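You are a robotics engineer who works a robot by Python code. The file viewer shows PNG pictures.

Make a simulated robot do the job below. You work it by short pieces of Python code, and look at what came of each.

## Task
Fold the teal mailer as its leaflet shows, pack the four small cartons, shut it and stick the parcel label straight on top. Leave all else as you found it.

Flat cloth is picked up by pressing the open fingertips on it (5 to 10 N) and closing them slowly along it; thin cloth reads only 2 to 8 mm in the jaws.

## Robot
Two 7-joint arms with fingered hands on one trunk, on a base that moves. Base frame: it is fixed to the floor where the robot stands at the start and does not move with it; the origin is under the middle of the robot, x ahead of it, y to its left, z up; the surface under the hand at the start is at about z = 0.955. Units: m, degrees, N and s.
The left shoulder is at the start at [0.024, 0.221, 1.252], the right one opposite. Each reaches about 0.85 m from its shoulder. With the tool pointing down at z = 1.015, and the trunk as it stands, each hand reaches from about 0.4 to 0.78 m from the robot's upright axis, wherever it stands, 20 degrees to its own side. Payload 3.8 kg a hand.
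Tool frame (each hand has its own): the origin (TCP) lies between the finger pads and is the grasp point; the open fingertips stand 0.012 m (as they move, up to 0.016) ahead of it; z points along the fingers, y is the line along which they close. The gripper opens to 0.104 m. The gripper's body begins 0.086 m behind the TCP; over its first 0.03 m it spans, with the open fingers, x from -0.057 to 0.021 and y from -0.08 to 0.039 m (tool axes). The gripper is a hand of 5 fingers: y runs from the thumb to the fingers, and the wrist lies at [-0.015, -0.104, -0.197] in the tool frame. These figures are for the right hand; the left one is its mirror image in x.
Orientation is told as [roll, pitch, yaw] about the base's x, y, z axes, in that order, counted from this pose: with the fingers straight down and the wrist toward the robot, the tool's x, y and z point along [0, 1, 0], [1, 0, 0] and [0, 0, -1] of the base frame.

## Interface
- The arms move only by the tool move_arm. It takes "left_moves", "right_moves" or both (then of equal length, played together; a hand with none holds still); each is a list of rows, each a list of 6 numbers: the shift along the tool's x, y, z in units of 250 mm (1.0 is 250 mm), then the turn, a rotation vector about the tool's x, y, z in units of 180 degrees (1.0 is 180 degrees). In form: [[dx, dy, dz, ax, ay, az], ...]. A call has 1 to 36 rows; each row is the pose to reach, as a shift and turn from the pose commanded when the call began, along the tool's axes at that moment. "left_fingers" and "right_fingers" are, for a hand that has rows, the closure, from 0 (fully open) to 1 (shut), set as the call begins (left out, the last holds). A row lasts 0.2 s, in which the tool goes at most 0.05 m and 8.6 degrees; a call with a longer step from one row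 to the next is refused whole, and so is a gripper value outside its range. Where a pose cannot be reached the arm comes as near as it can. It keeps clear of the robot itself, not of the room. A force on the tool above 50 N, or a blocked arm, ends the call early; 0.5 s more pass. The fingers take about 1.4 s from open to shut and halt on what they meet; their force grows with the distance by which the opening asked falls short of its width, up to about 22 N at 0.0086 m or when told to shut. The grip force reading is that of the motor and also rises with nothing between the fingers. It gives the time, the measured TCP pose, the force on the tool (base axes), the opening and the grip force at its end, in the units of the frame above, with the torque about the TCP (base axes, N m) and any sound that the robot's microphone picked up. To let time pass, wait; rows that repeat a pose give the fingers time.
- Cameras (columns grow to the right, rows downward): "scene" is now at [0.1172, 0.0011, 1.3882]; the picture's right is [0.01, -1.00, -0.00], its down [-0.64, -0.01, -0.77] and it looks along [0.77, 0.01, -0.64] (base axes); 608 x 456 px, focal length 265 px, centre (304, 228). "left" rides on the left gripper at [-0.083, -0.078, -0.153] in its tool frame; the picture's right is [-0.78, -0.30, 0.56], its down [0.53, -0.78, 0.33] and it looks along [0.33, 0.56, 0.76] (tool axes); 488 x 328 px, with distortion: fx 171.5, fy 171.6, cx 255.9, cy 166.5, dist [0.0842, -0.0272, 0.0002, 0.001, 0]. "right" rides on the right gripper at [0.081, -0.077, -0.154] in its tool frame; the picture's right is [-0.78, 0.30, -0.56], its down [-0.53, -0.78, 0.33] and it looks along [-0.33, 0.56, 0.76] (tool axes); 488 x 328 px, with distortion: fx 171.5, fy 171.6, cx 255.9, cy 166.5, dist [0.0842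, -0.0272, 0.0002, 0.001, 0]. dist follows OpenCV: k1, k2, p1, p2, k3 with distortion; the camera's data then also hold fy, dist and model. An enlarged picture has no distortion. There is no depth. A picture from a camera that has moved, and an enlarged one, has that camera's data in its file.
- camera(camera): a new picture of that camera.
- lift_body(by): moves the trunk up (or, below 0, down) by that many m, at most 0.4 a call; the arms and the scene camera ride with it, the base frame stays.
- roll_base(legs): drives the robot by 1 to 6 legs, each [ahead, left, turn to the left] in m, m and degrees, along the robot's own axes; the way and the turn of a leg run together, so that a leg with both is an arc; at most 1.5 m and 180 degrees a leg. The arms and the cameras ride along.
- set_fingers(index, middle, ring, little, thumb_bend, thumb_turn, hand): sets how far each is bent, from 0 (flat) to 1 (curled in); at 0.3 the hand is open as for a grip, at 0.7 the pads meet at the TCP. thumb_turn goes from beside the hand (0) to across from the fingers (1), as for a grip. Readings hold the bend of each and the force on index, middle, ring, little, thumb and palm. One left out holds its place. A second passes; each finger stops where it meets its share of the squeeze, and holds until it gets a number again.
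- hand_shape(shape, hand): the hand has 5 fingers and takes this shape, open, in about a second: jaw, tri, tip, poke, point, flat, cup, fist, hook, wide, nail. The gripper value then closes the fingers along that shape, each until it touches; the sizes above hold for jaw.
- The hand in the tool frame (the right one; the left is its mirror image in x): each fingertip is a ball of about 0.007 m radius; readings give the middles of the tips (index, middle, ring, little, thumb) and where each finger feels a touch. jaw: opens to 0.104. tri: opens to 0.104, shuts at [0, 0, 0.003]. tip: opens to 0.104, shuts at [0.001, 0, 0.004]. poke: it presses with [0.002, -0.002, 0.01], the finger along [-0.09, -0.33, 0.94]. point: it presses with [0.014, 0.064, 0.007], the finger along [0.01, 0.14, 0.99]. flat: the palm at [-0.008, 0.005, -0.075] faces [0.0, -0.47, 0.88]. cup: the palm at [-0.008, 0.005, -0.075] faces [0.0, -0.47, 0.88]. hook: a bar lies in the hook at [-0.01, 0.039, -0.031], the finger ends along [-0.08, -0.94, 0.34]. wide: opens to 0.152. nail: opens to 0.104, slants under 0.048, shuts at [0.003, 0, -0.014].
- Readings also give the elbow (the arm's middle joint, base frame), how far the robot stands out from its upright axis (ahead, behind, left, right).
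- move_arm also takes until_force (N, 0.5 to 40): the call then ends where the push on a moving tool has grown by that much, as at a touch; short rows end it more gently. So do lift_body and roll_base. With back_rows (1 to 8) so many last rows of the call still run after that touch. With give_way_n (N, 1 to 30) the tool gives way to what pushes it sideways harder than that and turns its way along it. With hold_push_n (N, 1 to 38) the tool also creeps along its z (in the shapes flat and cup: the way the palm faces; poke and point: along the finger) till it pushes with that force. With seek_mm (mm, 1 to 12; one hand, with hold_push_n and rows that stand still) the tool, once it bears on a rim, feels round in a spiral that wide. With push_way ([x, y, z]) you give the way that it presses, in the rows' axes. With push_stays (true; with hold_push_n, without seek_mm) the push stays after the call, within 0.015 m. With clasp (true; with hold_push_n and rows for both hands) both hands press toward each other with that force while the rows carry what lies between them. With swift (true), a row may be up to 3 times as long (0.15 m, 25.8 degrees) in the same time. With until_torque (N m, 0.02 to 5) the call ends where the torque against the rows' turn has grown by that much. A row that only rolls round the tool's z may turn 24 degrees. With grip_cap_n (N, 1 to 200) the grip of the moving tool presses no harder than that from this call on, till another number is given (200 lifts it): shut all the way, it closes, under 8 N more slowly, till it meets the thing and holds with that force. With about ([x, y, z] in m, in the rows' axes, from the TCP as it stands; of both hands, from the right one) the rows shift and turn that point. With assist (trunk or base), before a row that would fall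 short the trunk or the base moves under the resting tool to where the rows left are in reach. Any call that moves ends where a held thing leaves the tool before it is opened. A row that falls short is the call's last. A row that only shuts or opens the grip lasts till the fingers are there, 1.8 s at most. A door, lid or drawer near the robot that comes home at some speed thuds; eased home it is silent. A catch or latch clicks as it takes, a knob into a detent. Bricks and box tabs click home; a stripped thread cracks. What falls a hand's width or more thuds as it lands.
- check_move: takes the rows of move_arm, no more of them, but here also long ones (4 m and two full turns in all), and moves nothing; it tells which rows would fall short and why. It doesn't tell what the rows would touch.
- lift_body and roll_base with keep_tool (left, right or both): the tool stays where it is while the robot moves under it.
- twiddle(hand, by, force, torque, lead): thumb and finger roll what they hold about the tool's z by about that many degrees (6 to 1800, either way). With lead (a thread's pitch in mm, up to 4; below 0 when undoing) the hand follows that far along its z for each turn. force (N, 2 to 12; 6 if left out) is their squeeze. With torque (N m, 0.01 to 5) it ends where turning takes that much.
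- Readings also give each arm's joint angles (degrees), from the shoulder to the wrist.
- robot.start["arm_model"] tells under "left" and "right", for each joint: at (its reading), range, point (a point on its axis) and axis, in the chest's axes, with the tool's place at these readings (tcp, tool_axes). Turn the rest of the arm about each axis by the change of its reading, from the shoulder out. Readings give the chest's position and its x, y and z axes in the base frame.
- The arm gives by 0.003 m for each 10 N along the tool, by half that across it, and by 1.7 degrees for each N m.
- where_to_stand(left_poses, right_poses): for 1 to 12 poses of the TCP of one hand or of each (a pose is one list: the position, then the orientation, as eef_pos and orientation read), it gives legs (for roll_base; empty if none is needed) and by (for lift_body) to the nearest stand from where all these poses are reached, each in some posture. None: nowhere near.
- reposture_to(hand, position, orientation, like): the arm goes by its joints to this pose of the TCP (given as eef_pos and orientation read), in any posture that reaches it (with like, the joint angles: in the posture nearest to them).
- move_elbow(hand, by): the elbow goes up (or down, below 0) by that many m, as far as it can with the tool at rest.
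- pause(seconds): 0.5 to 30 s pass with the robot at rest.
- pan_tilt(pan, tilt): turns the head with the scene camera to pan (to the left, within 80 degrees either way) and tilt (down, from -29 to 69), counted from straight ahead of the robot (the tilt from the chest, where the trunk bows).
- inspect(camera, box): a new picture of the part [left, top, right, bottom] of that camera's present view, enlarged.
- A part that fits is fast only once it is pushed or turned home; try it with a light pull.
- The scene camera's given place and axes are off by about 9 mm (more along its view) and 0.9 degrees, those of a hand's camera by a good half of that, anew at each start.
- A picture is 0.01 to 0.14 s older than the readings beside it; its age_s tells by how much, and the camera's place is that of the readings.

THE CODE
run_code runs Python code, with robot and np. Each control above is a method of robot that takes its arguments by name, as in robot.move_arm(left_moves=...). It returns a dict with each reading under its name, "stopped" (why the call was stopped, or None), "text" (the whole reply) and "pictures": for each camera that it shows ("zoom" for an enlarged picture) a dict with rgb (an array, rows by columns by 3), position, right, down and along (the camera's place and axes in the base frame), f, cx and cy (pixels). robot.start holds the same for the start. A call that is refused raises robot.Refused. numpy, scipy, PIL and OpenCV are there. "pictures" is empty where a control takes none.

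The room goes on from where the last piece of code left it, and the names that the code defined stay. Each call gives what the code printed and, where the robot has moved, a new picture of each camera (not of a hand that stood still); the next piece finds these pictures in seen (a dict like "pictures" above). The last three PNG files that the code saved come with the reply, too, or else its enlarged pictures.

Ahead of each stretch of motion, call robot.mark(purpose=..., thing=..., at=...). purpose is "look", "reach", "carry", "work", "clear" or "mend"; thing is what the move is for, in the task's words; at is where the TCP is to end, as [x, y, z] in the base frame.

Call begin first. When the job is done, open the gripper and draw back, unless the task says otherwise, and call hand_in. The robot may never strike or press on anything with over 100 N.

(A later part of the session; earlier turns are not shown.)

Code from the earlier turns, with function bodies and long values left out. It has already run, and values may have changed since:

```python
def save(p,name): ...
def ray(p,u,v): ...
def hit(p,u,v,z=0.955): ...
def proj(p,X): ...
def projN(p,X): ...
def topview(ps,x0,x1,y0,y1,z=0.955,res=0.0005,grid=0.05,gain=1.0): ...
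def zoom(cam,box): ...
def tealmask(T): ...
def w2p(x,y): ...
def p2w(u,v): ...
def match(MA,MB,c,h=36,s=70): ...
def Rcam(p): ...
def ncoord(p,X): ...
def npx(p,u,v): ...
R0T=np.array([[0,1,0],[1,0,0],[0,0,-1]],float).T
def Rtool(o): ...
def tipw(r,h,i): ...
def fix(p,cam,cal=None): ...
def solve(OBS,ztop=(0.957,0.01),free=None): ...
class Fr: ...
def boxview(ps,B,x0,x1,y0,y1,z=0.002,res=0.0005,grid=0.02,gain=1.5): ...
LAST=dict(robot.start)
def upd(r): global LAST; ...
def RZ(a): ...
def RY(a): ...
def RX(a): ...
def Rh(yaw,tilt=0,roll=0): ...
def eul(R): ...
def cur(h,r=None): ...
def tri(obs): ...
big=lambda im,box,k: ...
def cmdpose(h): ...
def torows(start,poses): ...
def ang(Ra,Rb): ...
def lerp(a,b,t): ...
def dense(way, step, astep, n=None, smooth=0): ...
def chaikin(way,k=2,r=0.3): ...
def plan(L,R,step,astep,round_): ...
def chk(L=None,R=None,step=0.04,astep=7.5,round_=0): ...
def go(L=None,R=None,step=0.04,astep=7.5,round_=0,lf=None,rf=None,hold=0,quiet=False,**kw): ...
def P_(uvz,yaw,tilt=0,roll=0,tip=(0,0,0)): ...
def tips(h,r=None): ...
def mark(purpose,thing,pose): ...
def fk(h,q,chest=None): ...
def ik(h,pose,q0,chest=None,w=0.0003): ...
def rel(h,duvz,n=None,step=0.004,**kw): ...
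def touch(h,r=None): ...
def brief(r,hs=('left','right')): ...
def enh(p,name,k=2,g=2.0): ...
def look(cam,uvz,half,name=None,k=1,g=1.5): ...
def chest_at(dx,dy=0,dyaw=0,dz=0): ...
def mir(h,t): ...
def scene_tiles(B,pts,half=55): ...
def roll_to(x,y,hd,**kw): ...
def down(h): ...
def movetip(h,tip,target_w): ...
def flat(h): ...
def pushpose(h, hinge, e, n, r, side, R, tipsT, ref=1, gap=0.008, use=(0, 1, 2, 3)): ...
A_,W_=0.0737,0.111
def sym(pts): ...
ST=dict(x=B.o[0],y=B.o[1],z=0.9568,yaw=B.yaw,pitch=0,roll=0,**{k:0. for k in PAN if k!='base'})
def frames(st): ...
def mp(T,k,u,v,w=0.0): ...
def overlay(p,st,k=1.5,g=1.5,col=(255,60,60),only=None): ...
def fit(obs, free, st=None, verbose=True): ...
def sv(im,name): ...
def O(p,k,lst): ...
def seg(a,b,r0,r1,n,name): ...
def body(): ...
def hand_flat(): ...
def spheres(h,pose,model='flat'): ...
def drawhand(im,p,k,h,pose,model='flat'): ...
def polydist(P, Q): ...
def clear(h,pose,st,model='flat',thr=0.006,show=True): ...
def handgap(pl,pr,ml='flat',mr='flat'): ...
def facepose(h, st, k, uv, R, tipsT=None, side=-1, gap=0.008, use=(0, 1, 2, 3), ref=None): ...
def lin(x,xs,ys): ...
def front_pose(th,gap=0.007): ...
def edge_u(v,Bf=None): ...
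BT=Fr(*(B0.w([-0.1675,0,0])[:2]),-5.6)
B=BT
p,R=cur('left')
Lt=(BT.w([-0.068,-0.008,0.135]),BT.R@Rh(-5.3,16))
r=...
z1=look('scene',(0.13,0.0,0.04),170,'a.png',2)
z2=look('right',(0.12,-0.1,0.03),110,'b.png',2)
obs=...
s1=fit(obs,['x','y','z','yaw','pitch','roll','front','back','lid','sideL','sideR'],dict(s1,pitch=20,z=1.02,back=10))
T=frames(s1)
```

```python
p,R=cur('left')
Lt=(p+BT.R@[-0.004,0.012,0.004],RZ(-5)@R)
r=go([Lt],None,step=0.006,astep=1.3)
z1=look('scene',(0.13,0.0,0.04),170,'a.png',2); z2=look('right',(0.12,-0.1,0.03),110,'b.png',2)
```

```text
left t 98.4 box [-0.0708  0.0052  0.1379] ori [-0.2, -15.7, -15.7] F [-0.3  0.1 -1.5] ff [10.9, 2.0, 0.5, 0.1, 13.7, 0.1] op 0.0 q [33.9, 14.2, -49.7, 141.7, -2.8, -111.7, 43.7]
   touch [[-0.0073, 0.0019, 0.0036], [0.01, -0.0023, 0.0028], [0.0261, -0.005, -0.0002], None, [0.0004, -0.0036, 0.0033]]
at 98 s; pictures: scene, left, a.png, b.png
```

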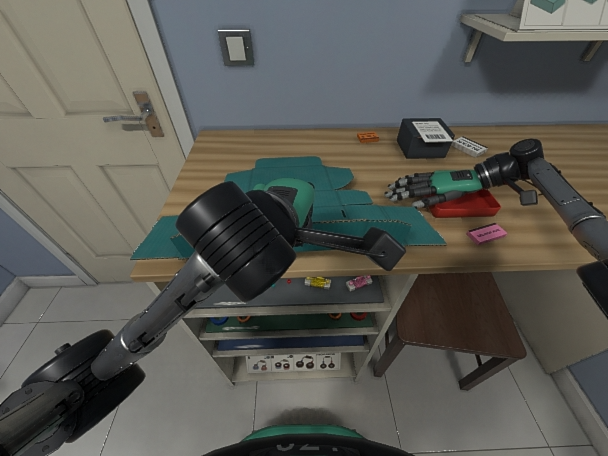

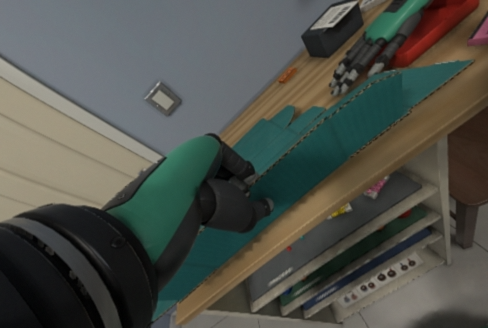

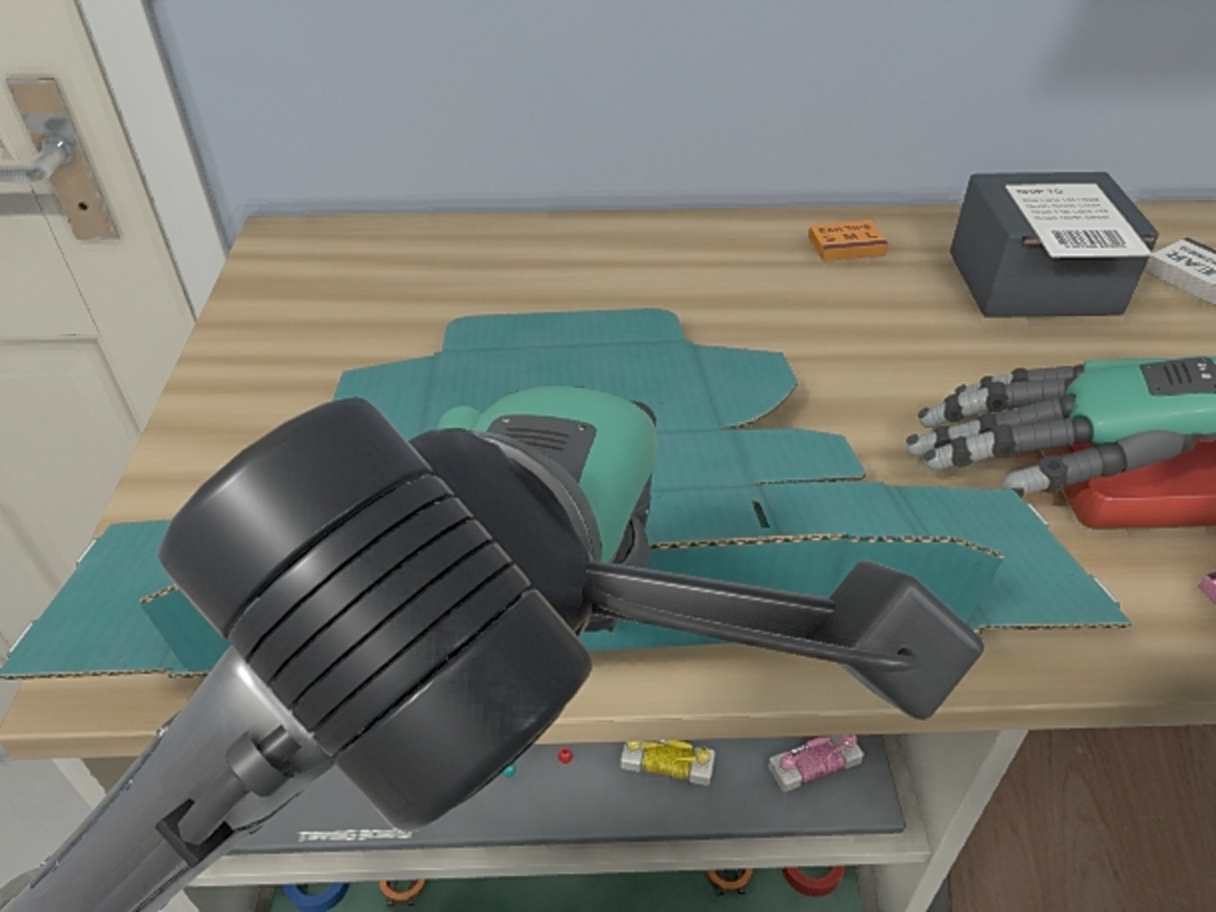

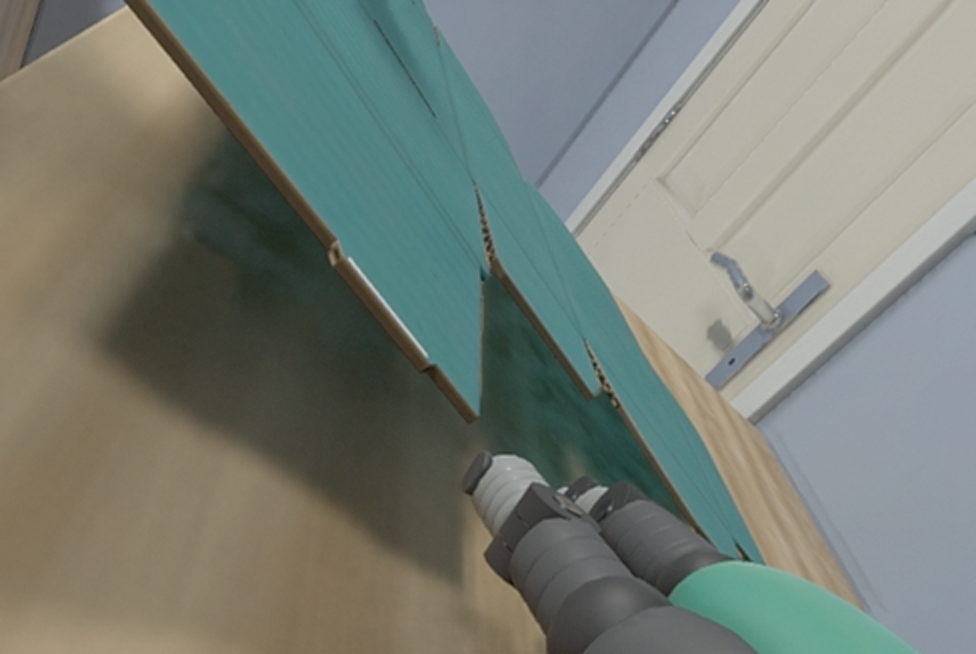

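```python
obs=O(z1,2,[(692,341,('lid',.2925,-.1,.001)),(438,351,('lid',.2925,.1,.001)),(783,353,('wingR',.263,-.1655,.001)),(343,372,('wingL',.263,.1655,.001)),(845,437,('earBR',.131,-.178,.001)),(108,523,('innerL',.0683,.266,.001)),(880,483,('sideR',.0755,-.187,.001)),(1014,490,('innerR',.0683,-.266)),(1131,625,('innerR',-.0683,-.266)),(761,514,('base',.039,-.1048,.001)),(141,601,('earFL',-.131,.178)),(1003,556,('earFR',-.131,-.178))])+O(z2,2,[(592,396,('earBR',.131,-.178)),(475,420,('innerR',.0683,-.266)),(484,277,('sideR',.0755,-.187)),(476,186,('earBR',.077,-.108))])
s1=fit(obs,['x','y','z','yaw','pitch','roll','front','back','lid','sideL','sideR'],s1); print(B.l([s1['x'],s1['y'],s1['z']]))
T=frames(s1)
for k,u,v in (('earBR',.08,-.178),('earBR',.131,-.178),('back',.1485,-.108),('wingR',.182,-.148),('innerR',.0683,-.266),('tuck',.361,0),('base',-A_,0)): print(k,B.l(mp(T,k,u,v)))
```

```text
{'x': 0.3886, 'y': 0.1694, 'z': 1.0289, 'yaw': -2.6, 'pitch': 13.4, 'roll': 0.3, 'front': 68.3, 'back': 0.4, 'lid': 1.9, 'sideL': -1.1, 'sideR': -3.3} res mm [0.2 1.9 0.6 1.  2.2 2.8 2.3 1.9 1.4 1.7 1.6 0.1 2.2 1.9 2.6 2.9]
[0.0069 0.017  0.0739]
earBR [ 0.0939 -0.1566  0.0546]
earBR [ 0.1435 -0.154   0.0431]
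back [ 0.1569 -0.0832  0.0396]
wingR [ 0.1918 -0.1214  0.0329]
innerR [ 0.0851 -0.2449  0.0483]
tuck [ 0.3596  0.0357 -0.0007]
base [-0.0647  0.0132  0.091 ]
at 98 s; pictures: none, as the robot has not moved
```

```python
RFL=RY(-37.7)@R0T
def Rf(h,yaw,slant,sup=0,Bf=None): return (Bf or B).R@RZ(yaw)@RY(slant)@RX(sup if h=='right' else -sup)@RFL
def PF(h,uvz,yaw,slant,sup=0,i=1,Bf=None):
    R=Rf(h,yaw,slant,sup,Bf); return (Bf or B).w(uvz)-R@flat(h)[i],R
STL=dict(s1)
B=Fr(*(BT.w([-0.005,0.0165,0])[:2]),-2.8); ST.update(x=B.o[0],y=B.o[1],yaw=B.yaw,front=77.)
print([round(edge_u(v),3) for v in (.266,.11,0,-.11,-.266)])
def back_pose(th,gap=0.0075):
    R=Rf('right',lin(th,[15,90,142],[86,106,98]),lin(th,[15,90,142],[22,12,26]),lin(th,[15,90,142],[-3,0,22]))
    return facepose('right',dict(ST,back=th),'back',(A_+lin(th,[15,90,142],[0.056,0.052,0.056]),-0.078),R,gap=gap,ref=0)
Lhold=PF('left',(-0.008,0.050,0.010),-88,23,8)
q=LAST['right_joint angles']
for th in (15,30,45,60,75,90,105,120,132,142):
    pz=back_pose(th); q,e1,e2=ik('right',pz,q)
    for ea in range(0,90,5):
        o=clear('right',pz,dict(ST,back=th,earBR=ea),show=False,thr=-0.0005)
        if not any(k[0]=='earBR' for k in o): break
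    print(th,'ear',ea,q.round(0),round(e1,4),handgap(Lhold,pz)); clear('right',pz,dict(ST,back=th,earBR=ea),thr=0.003)
    if th>115: clear('left',(Lhold[0]-[0,0,0.006],Lhold[1]),dict(ST,back=th,lid=5),thr=0.003)
print(ik('left',Lhold,[50,40,-45,80,95,-85,-80]))
```

```text
[np.float64(-0.033), np.float64(-0.04), np.float64(-0.045), np.float64(-0.05), np.float64(-0.057)]
15 ear 85 [ 58.  23. -41.  45.  98. -81. -89.] 0.0 (0.169, 'ring', 'index')
    back/index -8 [0.131, -0.093, -0.001] back/middle -5 [0.152, -0.09, -0.001] lid/ring -7 [0.172, -0.099, -0.002] lid/middle -8 [0.152, -0.09, -0.001] earBR/index -8 [0.132, -0.114, 0.001] earBR/thumb -1 [0.102, -0.123, -0.008] earBR/middle -3 [0.153, -0.114, 0.003] wingR/ring -8 [0.172, -0.107, 0.001] wingR/little -9 [0.192, -0.133, 0.001] wingR/middle -6 [0.153, -0.098, 0.003] table/index 1 []
30 ear 85 [ 62.  20. -41.  37.  99. -86. -94.] 0.0 (0.166, 'ring', 'index')
    back/index -9 [0.134, -0.101, 0.0] back/middle -2 [0.156, -0.105, -0.002] lid/middle -4 [0.155, -0.097, -0.005] earBR/index -9 [0.135, -0.111, 0.0] earBR/thumb 2  earBR/middle 0 [0.156, -0.105, 0.002] wingR/palm -3 [0.197, -0.166, -0.005] wingR/ring -10 [0.179, -0.142, 0.001] wingR/little -3 [0.196, -0.16, -0.007] wingR/middle -9 [0.158, -0.113, 0.0]
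45 ear 85 [ 65.  17. -41.  30. 100. -91. -99.] 0.0 (0.163, 'ring', 'index')
    back/index -8 [0.138, -0.109, -0.002] earBR/index -8 [0.138, -0.106, -0.001] wingR/palm 0 [0.17, -0.154, -0.002] wingR/middle -4 [0.166, -0.137, -0.006]
60 ear 85 [  70.   14.  -41.   20.  100.  -96. -105.] 0.0 (0.158, 'ring', 'index')
    back/index -2 [0.138, -0.109, -0.007] earBR/index -2 [0.138, -0.101, -0.001]
75 ear 0 [  73.   11.  -45.   11.  103.  -99. -110.] 0.0016 (0.151, 'ring', 'middle')
    back/index -1 [0.126, -0.078, -0.008] earBR/index 3  earBR/thumb 0 [0.143, -0.163, 0.011]
90 ear 50 [  73.   10.  -47.   11.  106. -102. -112.] 0.0039 (0.142, 'ring', 'middle')
    back/index -1 [0.126, -0.078, -0.007] earBR/thumb 0 [0.134, -0.127, -0.009]
105 ear 50 [ 64.  22. -47.  38. 108. -98. -92.] 0.0 (0.136, 'ring', 'middle')
    back/index -1 [0.127, -0.078, -0.007] earBR/thumb 0 [0.145, -0.124, -0.009]
120 ear 0 [ 59.  29. -47.  54. 107. -95. -78.] 0.0 (0.129, 'ring', 'middle')
    back/index -1 [0.128, -0.078, -0.008] earBR/thumb 1 [0.156, -0.122, 0.0] wingR/thumb -7 [0.156, -0.122, 0.0]
    base/index -4 [-0.03, 0.061, 0.004] base/ring -5 [0.012, 0.062, 0.003] base/little -4 [0.033, 0.089, 0.004] base/middle -6 [-0.008, 0.05, 0.002] table/middle -4 []
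132 ear 0 [ 57.  33. -48.  63. 107. -93. -68.] 0.0 (0.124, 'middle', 'middle')
    back/index -1 [0.129, -0.078, -0.008] wingR/thumb -1 [0.162, -0.119, -0.008]
    base/index -4 [-0.03, 0.061, 0.004] base/ring -5 [0.012, 0.062, 0.003] base/little -4 [0.033, 0.089, 0.004] base/middle -6 [-0.008, 0.05, 0.002] earBL/palm -2 [0.14, 0.164, 0.012] earBL/little 3  table/middle -4 []
142 ear 0 [ 55.  36. -48.  69. 106. -91. -60.] 0.0 (0.119, 'middle', 'middle')
    back/index -1 [0.13, -0.078, -0.007]
    base/index -4 [-0.03, 0.061, 0.004] base/ring -5 [0.012, 0.062, 0.003] base/little -4 [0.033, 0.089, 0.004] base/middle -6 [-0.008, 0.05, 0.002] earBL/palm -11 [0.141, 0.164, -0.0] earBL/ring 1 [0.15, 0.143, 0.01] earBL/little -8 [0.134, 0.153, 0.003] table/middle -4 []
(array([ 26.0598,  59.7137, -37.9128, 105.2571, 107.7706, -61.5066, -59.5118]), np.float64(1.618988521631722e-07), np.float64(6.595134182627836e-05))
at 98 s; pictures: none, as the robot has not moved
```

```python
Rin=PF('right',(0.140,-0.094,0.014),89,21,-3,i=0); Rm=PF('right',(0.143,-0.175,0.017),87,21,-3,i=0)
for pz in dense([cur('right'),Rm,Rin],0.02,8,7): clear('right',pz,STL,thr=0.002)
C,rr,N=spheres('right',Rin); print([(N[i],C[i].round(3),round(C[i,2]-rr[i]-0.956,3)) for i in (24,26,27,28,29)])
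r=chk(None,[Rm,Rin],round_=0.3)
if 'every row' in r['text']:
    mark("reach","mailer's back wall",Rin)
    r=go(None,[Rm,Rin],round_=0.3,step=0.02); print(tips('right'))
    p,R=cur('left'); T=frames(STL); g=np.linalg.inv(T['front'])@np.r_[p,1]; print('grip in panel',g)
    Tn=frames(dict(ST,front=72.)); pn=(Tn['front']@g)[:3]; print(B.l(pn))
z1=look('scene',(0.13,0.0,0.04),170,'a.png',2)
```

```text
earBR/index 0 [0.134, -0.184, -0.008] wingR/ring 1 [0.176, -0.152, -0.006] wingR/little -3 [0.198, -0.162, -0.003]
    earBR/index -7 [0.132, -0.177, -0.003] earBR/thumb 0 [0.101, -0.181, -0.011] earBR/middle 0 [0.153, -0.152, -0.002] wingR/ring -6 [0.173, -0.144, -0.001] wingR/little -8 [0.195, -0.152, 0.0]
    lid/ring 2  earBR/palm -6 [0.13, -0.177, 0.006] earBR/index -10 [0.131, -0.162, -0.001] earBR/thumb -6 [0.099, -0.184, -0.001] earBR/middle -3 [0.152, -0.138, 0.0] wingR/ring -9 [0.172, -0.129, 0.001] wingR/little -8 [0.195, -0.129, -0.001] wingR/middle -2 [0.153, -0.122, -0.006]
[('cuff', array([ 0.527, -0.099,  1.032]), np.float64(0.042)), ('cuff', array([ 0.524, -0.132,  1.055]), np.float64(0.063)), ('wrist', array([ 0.521, -0.171,  1.082]), np.float64(0.076)), ('cam', array([ 0.428, -0.128,  1.044]), np.float64(0.068)), ('cam', array([ 0.416, -0.15 ,  1.061]), np.float64(0.085))]
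4 rows: right hand would fall short: row 2 (row 2: the arm is stretched; short by 0.01 m and 1.0 degrees; another posture of the arm reaches the last pose; with assist the robot looks for a place from which the rows are in reach)
right fingertips at the last pose, as now bent (base frame): [[0.51, 0.072, 0.975], [0.534, 0.081, 0.969], [0.555, 0.071, 0.977], [0.576, 0.047, 0.983], [0.479, 0.03, 0.983]]
at 98 s; pictures: scene, a.png
```

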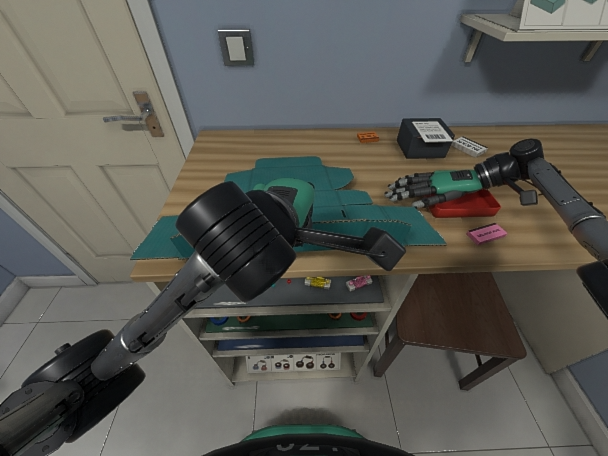

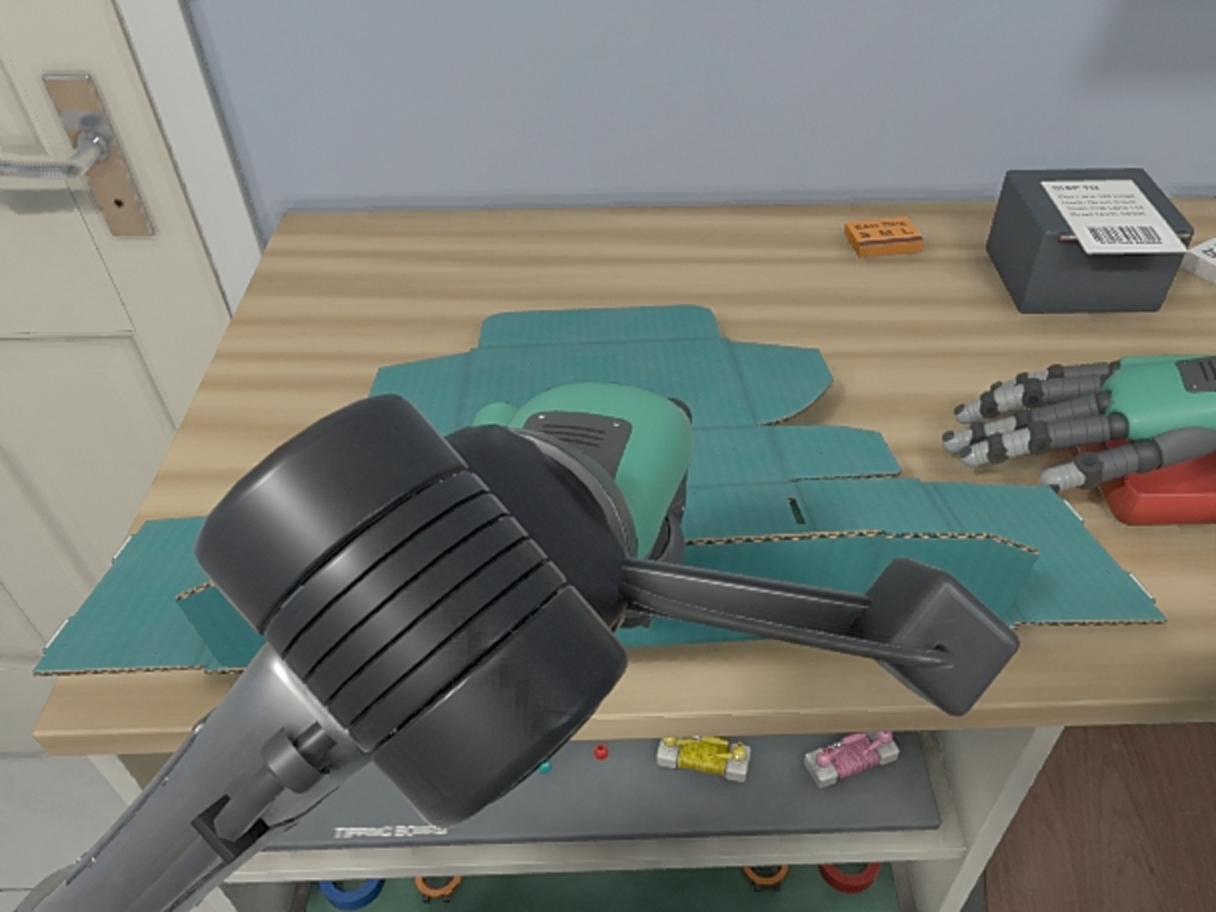

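```python
Rin=PF('right',(0.138,-0.094,0.015),88,19,6,i=0); Rm=PF('right',(0.136,-0.185,0.017),79,19,6,i=0)
for pz in dense([cur('right'),Rm,Rin],0.02,8,7): clear('right',pz,STL,thr=0.002)
for pz in (Rm,Rin):
    C,rr,N=spheres('right',pz); print([(N[i],C[i].round(3)[:2],round(C[i,2]-rr[i]-0.956,3)) for i in (5,11,23,24,26,27,28,len(N)-13,len(N)-9)])
r=chk(None,[Rm,Rin],round_=0.3)
if 'every row' in r['text']:
    mark("reach","mailer's back wall",Rin)
    r=go(None,[Rm,Rin],round_=0.3,step=0.02); print(tips('right'))
    p,R=cur('left'); T=frames(STL); g=np.linalg.inv(T['front'])@np.r_[p,1]; print('grip in panel',g)
    Tn=frames(dict(ST,front=72.)); pn=(Tn['front']@g)[:3]; print(B.l(pn))
z1=look('scene',(0.13,0.0,0.04),170,'a.png',2)
```

```text
innerR/thumb 1 [0.079, -0.269, 0.0]
    innerR/thumb 0 [0.078, -0.269, 0.006]
    
    
    
    earBR/index -5 [0.127, -0.177, -0.006] earBR/thumb -2 [0.094, -0.178, -0.01] earBR/middle -1 [0.15, -0.154, -0.006]
    earBR/palm -9 [0.127, -0.178, 0.003] earBR/index -11 [0.128, -0.171, 0.0] earBR/thumb -7 [0.095, -0.183, 0.0] earBR/middle -4 [0.15, -0.148, -0.001] wingR/ring -6 [0.17, -0.14, -0.003] wingR/little -5 [0.19, -0.152, -0.004] wingR/middle 2 
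[('palm', array([ 0.476, -0.169]), np.float64(0.056)), ('palm', array([ 0.487, -0.172]), np.float64(0.055)), ('palm', array([ 0.51 , -0.179]), np.float64(0.053)), ('cuff', array([ 0.487, -0.193]), np.float64(0.035)), ('cuff', array([ 0.48 , -0.226]), np.float64(0.055)), ('wrist', array([ 0.472, -0.265]), np.float64(0.067)), ('cam', array([ 0.388, -0.2  ]), np.float64(0.075)), ('thumb', array([ 0.461, -0.164]), np.float64(0.051)), ('thumb', array([ 0.451, -0.113]), np.float64(0.044))]
[('palm', array([ 0.506, -0.081]), np.float64(0.054)), ('palm', array([ 0.518, -0.082]), np.float64(0.053)), ('palm', array([ 0.541, -0.085]), np.float64(0.051)), ('cuff', array([ 0.521, -0.103]), np.float64(0.033)), ('cuff', array([ 0.519, -0.137]), np.float64(0.053)), ('wrist', array([ 0.517, -0.176]), np.float64(0.065)), ('cam', array([ 0.424, -0.125]), np.float64(0.073)), ('thumb', array([ 0.49 , -0.078]), np.float64(0.049)), ('thumb', array([ 0.473, -0.029]), np.float64(0.042))]
4 rows: every row is in reach
right fingertips at the last pose, as now bent (base frame): [[0.509, 0.072, 0.976], [0.532, 0.079, 0.967], [0.554, 0.068, 0.971], [0.573, 0.042, 0.974], [0.476, 0.032, 0.987]]
right t 100.7 box [ 0.1395 -0.1758 -0.0347] ori [6.1, -18.8, 81.4] F [ 0.4 -1.  -1.2] ff [0.1, 0.0, 0.1, 0.1, 0.0, 0.6] op 0.0 q [68.0, 14.2, -38.7, 17.6, 96.8, -89.3, -95.8]
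[[ 0.1387 -0.093   0.0189]
 [ 0.1613 -0.0841  0.0118]
 [ 0.1837 -0.094   0.0163]
 [ 0.2042 -0.1192  0.0177]
 [ 0.1075 -0.1352  0.0321]]
grip in panel [-0.1215 -0.0079  0.0001  1.    ]
[-0.0883 -0.0079  0.0473]
at 101 s; pictures: scene, right, a.png
```

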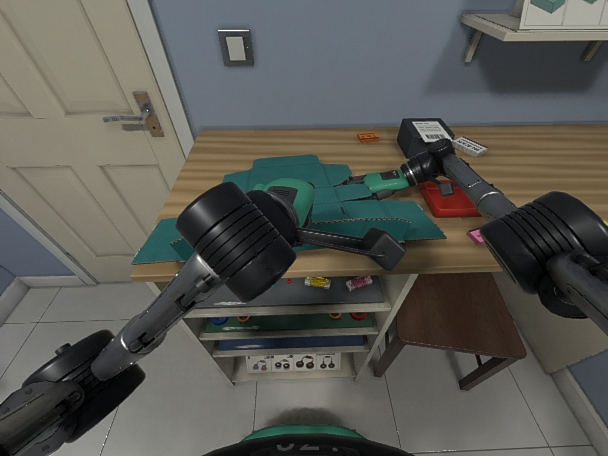

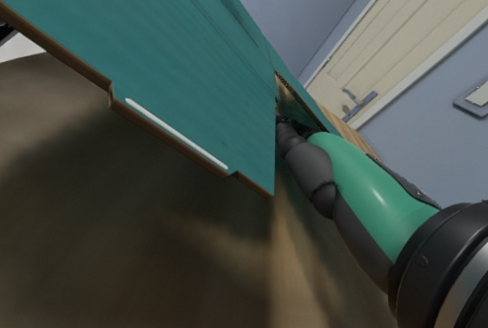

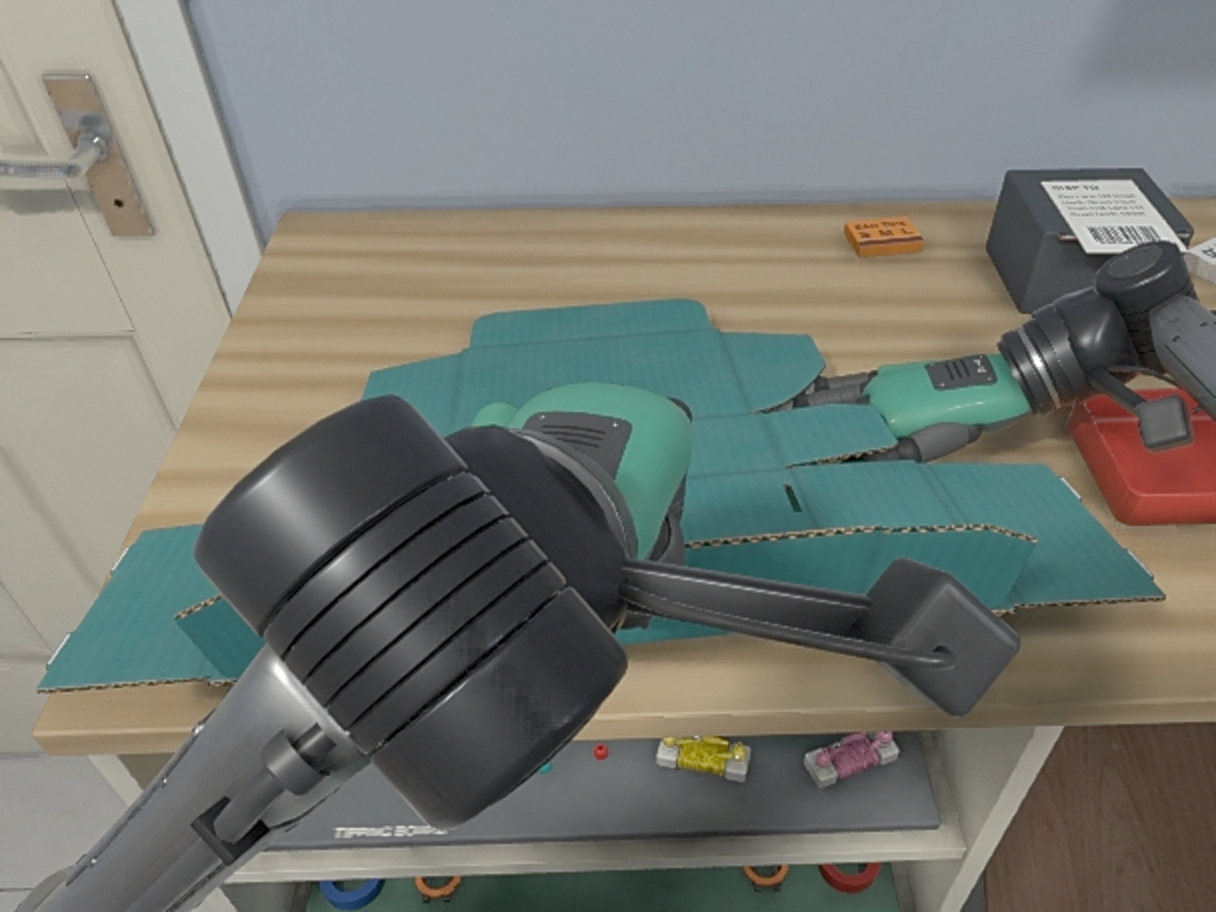

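```python
p,R=cur('left'); Lt=(B.w([-0.088,-0.008,0.056]),B.R@Rh(-11.5,15))
print(eul(R),eul(Lt[1]))
mark("carry","mailer: set its front down",Lt)
r=go([Lt],None,step=0.015,astep=2.5); brief(r,['right'])
z1=look('scene',(0.08,0.0,0.04),170,'a.png',2)
```

```text
[ -0.1 -15.8 -15.5] [ -0.  -15.  -14.3]
left t 102.3 box [-0.0887 -0.0078  0.0575] ori [0.1, -14.9, -15.0] F [-0.2 -0.1  1.1] ff [7.5, 3.9, 3.4, 0.0, 14.5, 0.0] op 0.0 q [23.9, 23.1, -58.9, 141.9, -12.0, -101.0, 51.6]
   touch [[-0.0068, -0.0025, 0.0039], [0.011, -0.0015, 0.0045], [0.0277, -0.003, 0.001], None, [0.0012, -0.0045, 0.0019]]
right t 102.3 box [ 0.1397 -0.1755 -0.0348] ori [6.1, -18.7, 81.2] F [ 0.   1.2 -0.4] ff [0.0, 0.1, 0.0, 0.0, 0.0, 0.7] op 0.0 q [67.7, 14.6, -38.7, 18.7, 96.9, -89.2, -95.2]
at 102 s; pictures: scene, left, a.png
```

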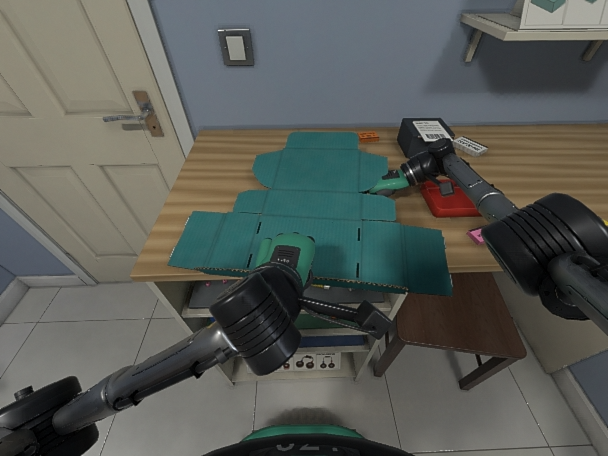

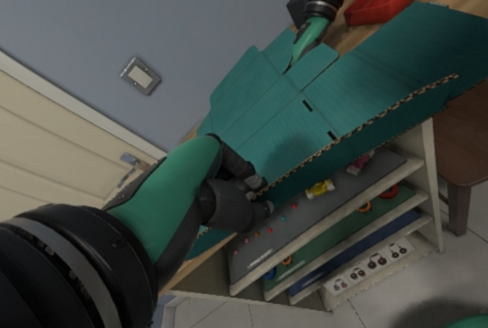

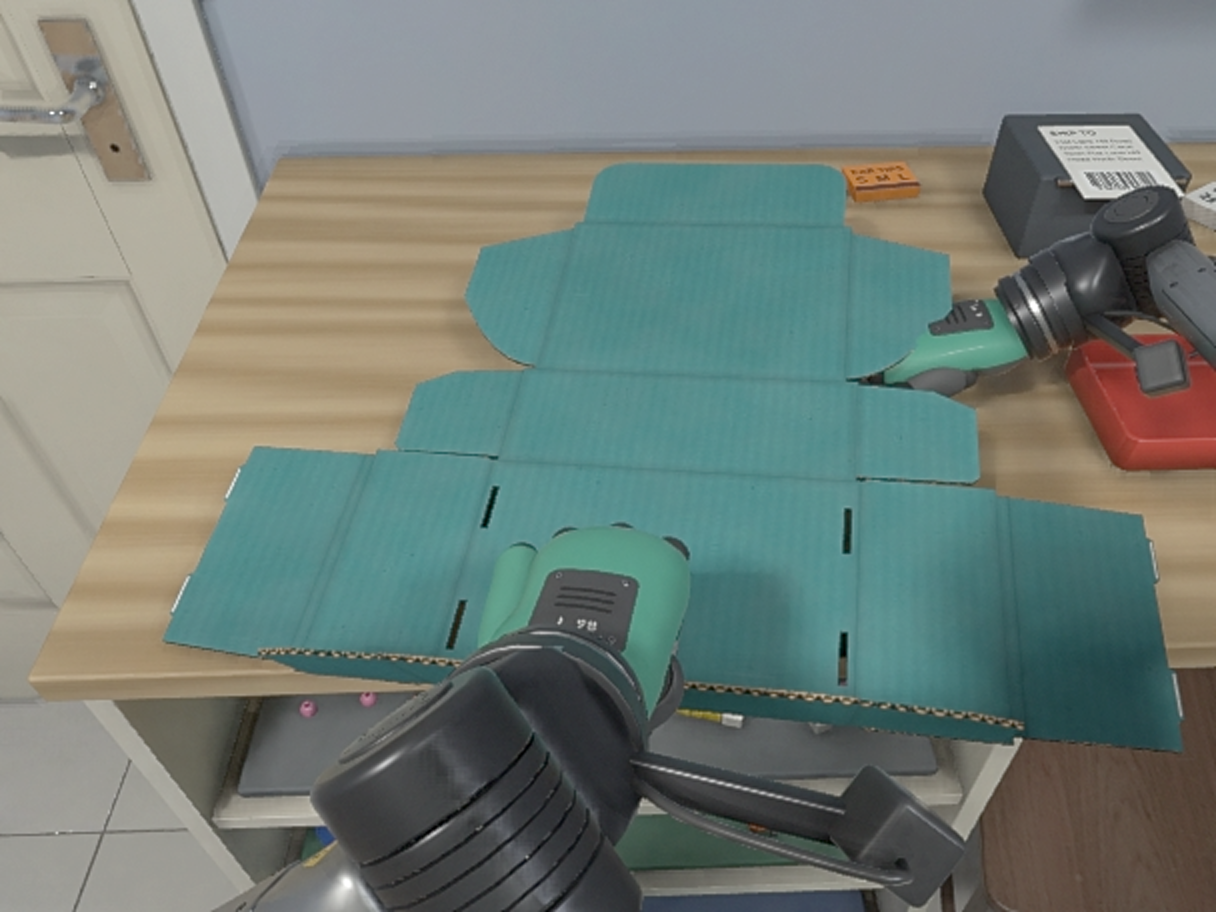

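```python
obs=O(z1,2,[(848,226,('lid',.2925,-.1,.001)),(575,223,('lid',.2925,.1,.001)),(950,254,('wingR',.263,-.1655,.001)),(480,247,('wingL',.263,.1655,.001)),(977,408,('earBR',.131,-.178,.001)),(416,383,('earBL',.131,.178,.001)),(254,446,('innerL',.0683,.266,.001)),(378,449,('sideL',.0755,.187,.001)),(997,490,('sideR',.0755,-.187,.001)),(1143,514,('innerR',.0683,-.266)),(1183,751,('innerR',-.0683,-.266)),(164,640,('innerL',-.0683,.266)),(847,531,('base',.039,-.1048,.001)),(490,507,('base',.039,.1048,.001)),(457,624,('base',-.039,.1048,.001)),(843,658,('base',-.039,-.1048,.001)),(258,654,('earFL',-.131,.178)),(1023,726,('earFR',-.131,-.178))])
s1=fit(obs,['x','y','z','yaw','pitch','roll','front','back','lid','sideL','sideR','earBR','wingR'],dict(ST,yaw=-11,pitch=-8,z=.98)); print(B.l([s1['x'],s1['y'],s1['z']]))
T=frames(s1)
for k,u,v in (('base',-A_,-.11),('base',-A_,.11),('base',A_,-.11),('base',A_,.11),('innerL',-.068,.266),('innerL',.068,.266)): print(k,B.l(mp(T,k,u,v)))
```

```text
{'x': 0.3734, 'y': 0.149, 'z': 0.9799, 'yaw': -15.2, 'pitch': -9.0, 'roll': -4.3, 'front': 73.5, 'back': 3.8, 'lid': -3.8, 'sideL': 3.3, 'sideR': -2.5, 'earBR': -0.4, 'wingR': 1.8} res mm [2.1 0.5 0.7 0.7 0.2 0.7 0.2 0.9 0.9 0.5 0.6 0.6 0.4 0.5 0.2 0.4 0.  0.1]
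[-0.0022 -0.0213  0.0249]
base [-0.0981 -0.1125  0.0216]
base [-0.0486  0.1012  0.0052]
base [ 0.0442 -0.1437  0.0446]
base [0.0936 0.07   0.0282]
innerL [-0.0092  0.2522  0.0032]
innerL [0.122  0.2235 0.0244]
at 102 s; pictures: none, as the robot has not moved
```

```python
p,R=cur('left'); Lt=(p+BT.R@[0.003,0,-0.002],RZ(9.8)@R)
r=go([Lt],None,step=0.015,astep=2.0,hold=1)
mark("clear","mailer's front wall",p+[0,0,0.07])
r=upd(robot.move_arm(left_moves=[[0]*6],left_fingers=0.55)); brief(r)
z1=look('scene',(0.08,0.0,0.04),170,'a.png',2)
```

```text
left t 104.0 box [-0.0867 -0.0087  0.0547] ori [-0.1, -15.0, -4.7] F [-1.5  0.3  0.2] ff [7.1, 2.9, 4.1, 0.7, 15.5, 0.0] op 0.0 q [24.3, 17.3, -61.7, 137.9, -20.6, -108.6, 56.2]
   touch [[-0.006, -0.0026, 0.0043], [0.0108, -0.0014, 0.0039], [0.0291, -0.0024, 0.001], [0.042, -0.0037, -0.0109], [0.0006, -0.0067, 0.0031]]
left t 106.0 box [-0.0862 -0.0083  0.0543] ori [-0.1, -14.9, -4.7] F [-0.  -1.2 -0.8] ff [0.0, 0.0, 0.0, 0.0, 0.0, 0.0] op 0.0468 q [24.3, 17.4, -61.6, 137.8, -20.5, -108.5, 56.2]
right t 106.0 box [ 0.1397 -0.1756 -0.0348] ori [6.1, -18.7, 81.2] F [-0.5  0.7 -0.4] ff [0.0, 0.1, 0.1, 0.1, 0.6, 0.0] op 0.0 q [67.7, 14.6, -38.7, 18.7, 96.9, -89.2, -95.2]
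   touch [None, None, None, None, [0.03, 0.0318, -0.0716]]
at 106 s; pictures: scene, left, a.png
```

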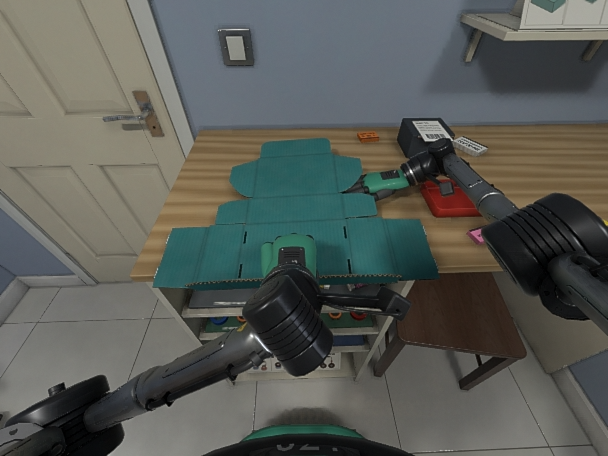

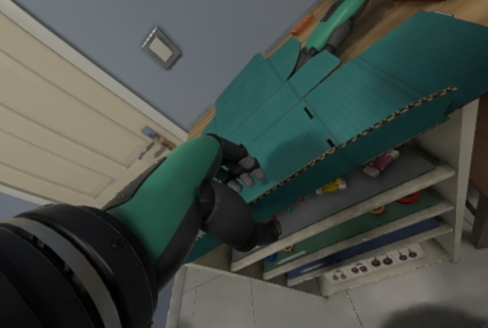

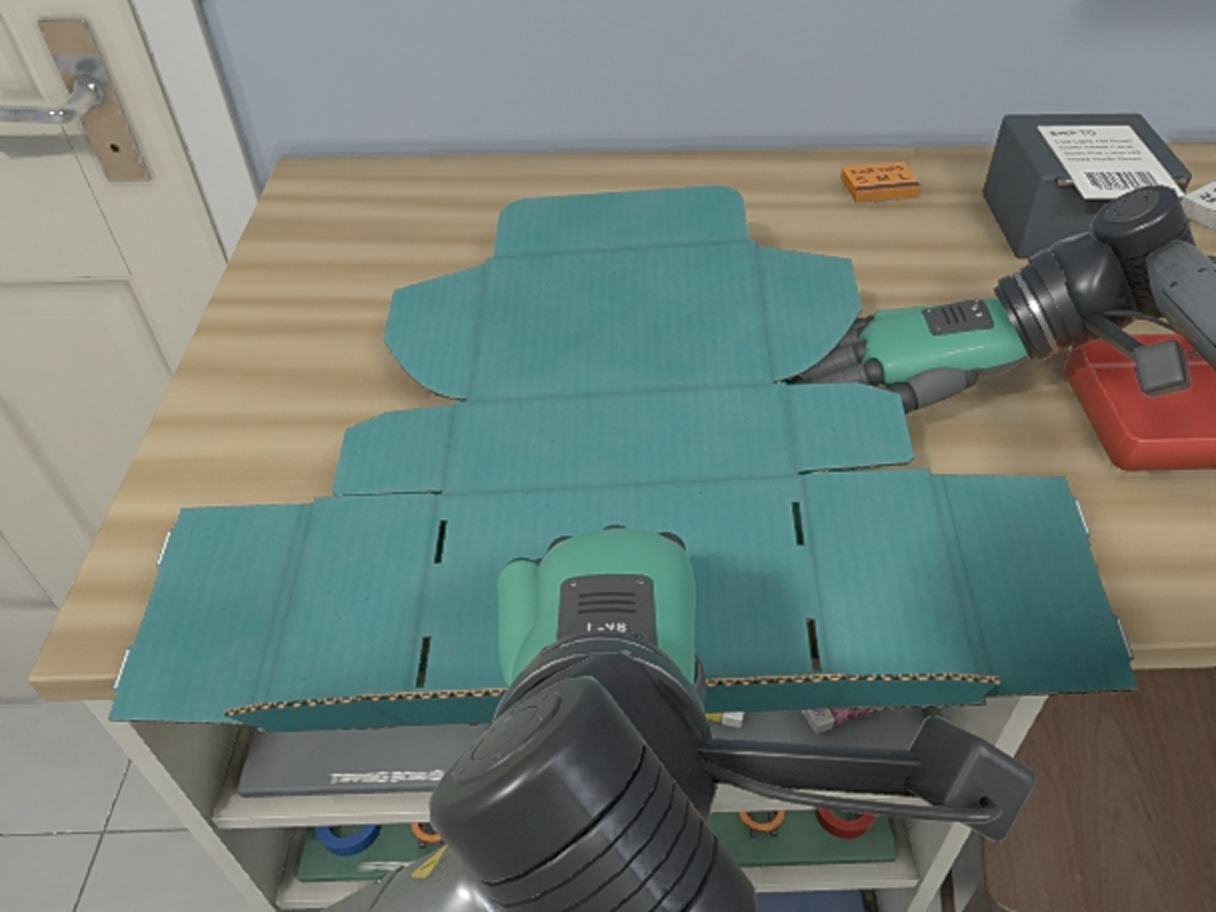

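```python
obs=O(z1,2,[(756,240,('lid',.2925,-.1,.001)),(488,258,('lid',.2925,.1,.001)),(852,259,('wingR',.263,-.1655,.001)),(394,290,('wingL',.263,.1655,.001)),(900,393,('earBR',.131,-.178,.001)),(346,428,('earBL',.131,.178,.001)),(182,508,('innerL',.0683,.266,.001)),(316,497,('sideL',.0755,.187,.001)),(929,470,('sideR',.0755,-.187,.001)),(1063,477,('innerR',.0683,-.266)),(1137,689,('innerR',-.0683,-.266)),(110,720,('innerL',-.0683,.266)),(798,524,('base',.039,-.1048,.001)),(441,541,('base',.039,.1048,.001)),(424,662,('base',-.039,.1048,.001)),(813,644,('base',-.039,-.1048,.001)),(225,714,('earFL',-.131,.178)),(1000,681,('earFR',-.131,-.178))])
s1=fit(obs,['x','y','z','yaw','pitch','roll','front','back','lid','sideL','sideR','earBR','wingR'],dict(s1,yaw=-5)); print(B.l([s1['x'],s1['y'],s1['z']]))
STL=dict(s1); T=frames(s1); c=mp(T,'base',-0.045,0.08); Bn=Fr(0,0,s1['yaw']); o=c-Bn.R@[-0.045,0.08,0]
B=Fr(o[0],o[1],s1['yaw']); ST.update(x=o[0],y=o[1],yaw=s1['yaw'],front=s1['front']); print([round(edge_u(v),3) for v in (.266,.11,0,-.11,-.266)]); print(tips('right'))
p,R=cur('left')
Lup=(p+B.R@[-0.005,0.02,0.075],RZ(-15)@R)
r=go([(p-R[:,2]*0.04,R),Lup],None,round_=0.3)
r=upd(robot.hand_shape(shape='flat',hand='left'))
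Lhold=PF('left',(-0.004,0.050,0.010),-88,23,8); Lh1=(Lhold[0]+[0,0,0.025],Lhold[1]); Lm=PF('left',(-0.005,0.07,0.11),-80,26,6)
for pz in dense(chaikin([cur('left'),Lm,Lh1]),0.03,8,10): clear('left',pz,STL,thr=0.008)
r=chk([Lm,Lh1,Lhold],None,round_=0.3)
```

```text
{'x': 0.3725, 'y': 0.1697, 'z': 0.9725, 'yaw': -6.2, 'pitch': -6.6, 'roll': -4.2, 'front': 73.4, 'back': 2.6, 'lid': -2.8, 'sideL': 3.0, 'sideR': -2.7, 'earBR': 2.5, 'wingR': 1.0} res mm [0.1 1.  0.3 0.2 0.4 0.4 0.6 1.1 0.3 0.8 0.3 0.7 0.2 0.6 0.3 0.4 0.  0.5]
[-0.0041 -0.0006  0.0175]
[np.float64(-0.045), np.float64(-0.043), np.float64(-0.041), np.float64(-0.04), np.float64(-0.038)]
[[ 0.1481 -0.0829  0.0203]
 [ 0.1697 -0.0731  0.0116]
 [ 0.1925 -0.0817  0.0161]
 [ 0.2144 -0.1057  0.0175]
 [ 0.1188 -0.1271  0.032 ]]
  | left hand out of reach, approached as far as the arm can: row 2 (row 2: joint 4, 6 at its end (1 is at the shoulder); short by 0.013 m and 3.0 degrees)
left t 107.2 box [-0.0906 -0.0071  0.1043] ori [0.0, -15.0, -9.8] F [0.  0.7 0.9] ff [0.0, 0.1, 0.0, 0.0, 0.0, 0.0] op 0.0468 q [28.0, 15.3, -57.2, 143.9, -14.1, -113.8, 49.0]
    
    
    
    
    
    
    
    
    
    
13 rows: left hand would fall short: row 1, 2, 3, 4, 5, 6, 7, 8, 9, 10, 11, 12, 13 (row 1: joint 4, 6 at its end (1 is at the shoulder); short by 0.017 m and 7.0 degrees; another posture of the arm reaches the last pose; with assist the robot looks for a place from which the rows are in reach)
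left fingertips at the last pose, as now bent (base frame): [[0.356, 0.234, 0.963], [0.377, 0.225, 0.955], [0.398, 0.234, 0.954], [0.422, 0.256, 0.96], [0.325, 0.279, 0.984]]
at 108 s; pictures: scene, left
```

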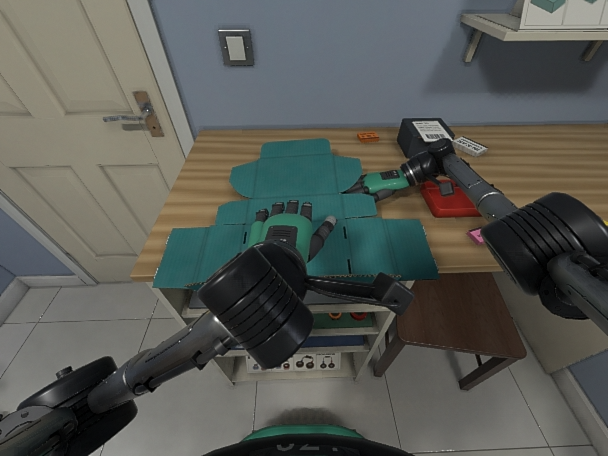

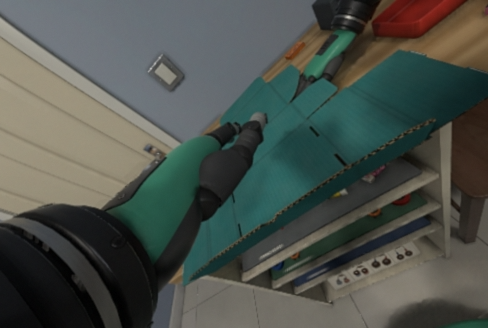

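```python
print(tips('left')[1])
Lw=[PF('left',(0.085,0.0,0.125),-22,26,0),PF('left',(0.06,0.04,0.11),-55,26,4),PF('left',(0.0,0.055,0.07),-86,23,8),(Lhold[0]+[0,0,0.022],Lhold[1])]
for pz in dense(chaikin([cur('left')]+Lw),0.03,8,12): clear('left',pz,STL,thr=0.008)
r=chk(Lw,None,round_=0.3)
if 'every row' in r['text']:
    mark("reach","mailer's floor",Lhold)
    r=go(Lw,None,round_=0.3); print(tips('left'))
    mark("work","hold the mailer's floor down",Lhold)
    r=go([Lhold],None,step=0.008)
    r=upd(robot.move_arm(left_moves=[[0]*6]*6,hold_push_n=20,push_way=down('left'),push_stays=True)); brief(r); print(tips('left'))
    z1=look('scene',(0.08,0.0,0.04),170,'a.png',2)
```

```text
[ 0.0026 -0.002   0.141 ]
    
    
    
    
    
    
    
    
    
    
    
    
12 rows: every row is in reach
left fingertips at the last pose, as now bent (base frame): [[0.356, 0.234, 0.985], [0.377, 0.225, 0.977], [0.398, 0.234, 0.976], [0.422, 0.256, 0.982], [0.325, 0.278, 1.006]]
left t 111.0 box [-0.0244  0.1478 -0.0176] ori [-7.6, -14.1, -89.4] F [ 0.2  0.1 -0.5] ff [0.1, 0.0, 0.1, 0.0, 0.1, 0.0] op 0.0959 q [19.7, 43.0, -17.9, 101.3, 94.5, -82.1, -58.1]
[[-0.0223  0.0608  0.0314]
 [ 0.0002  0.0516  0.0251]
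 [ 0.0216  0.0626  0.0242]
 [ 0.0422  0.0892  0.0283]
 [-0.0526  0.1015  0.0478]]
left t 112.1 box [-0.028   0.1456 -0.0282] ori [-7.5, -15.0, -89.3] F [1.3 0.1 2.2] ff [0.1, 0.1, 1.7, 1.3, 0.0, 0.0] op 0.0959 q [17.3, 42.9, -17.4, 101.7, 94.5, -80.5, -59.6]
   touch [None, None, [0.0351, 0.0981, -0.0211], [0.0561, 0.0762, -0.0333], None]
left t 114.0 box [-0.0275  0.1449 -0.0381] ori [-6.3, -16.8, -89.6] F [ 0.2 -0.5 14.5] ff [0.1, 3.4, 6.7, 4.4, 0.1, 0.0] op 0.0959 q [15.9, 42.1, -17.0, 100.1, 95.2, -79.2, -63.2]
   touch [None, [0.0113, 0.1058, -0.0162], [0.0336, 0.0983, -0.0241], [0.0559, 0.0748, -0.033], None]
right t 114.0 box [ 0.1518 -0.1663 -0.0361] ori [5.8, -18.3, 81.3] F [ 1.2 -0.4 -5.8] ff [0.0, 1.5, 0.0, 0.1, 3.8, 0.1] op 0.0 q [67.7, 14.4, -38.9, 18.3, 96.7, -88.9, -95.5]
   touch [None, [-0.0077, 0.0575, -0.0718], None, None, [0.0462, 0.0621, -0.0482]]
[[-0.0266  0.0601  0.0148]
 [-0.0043  0.0494  0.0121]
 [ 0.0187  0.0603  0.0125]
 [ 0.0387  0.088   0.0132]
 [-0.0574  0.1014  0.0285]]
at 115 s; pictures: scene, left, a.png
```

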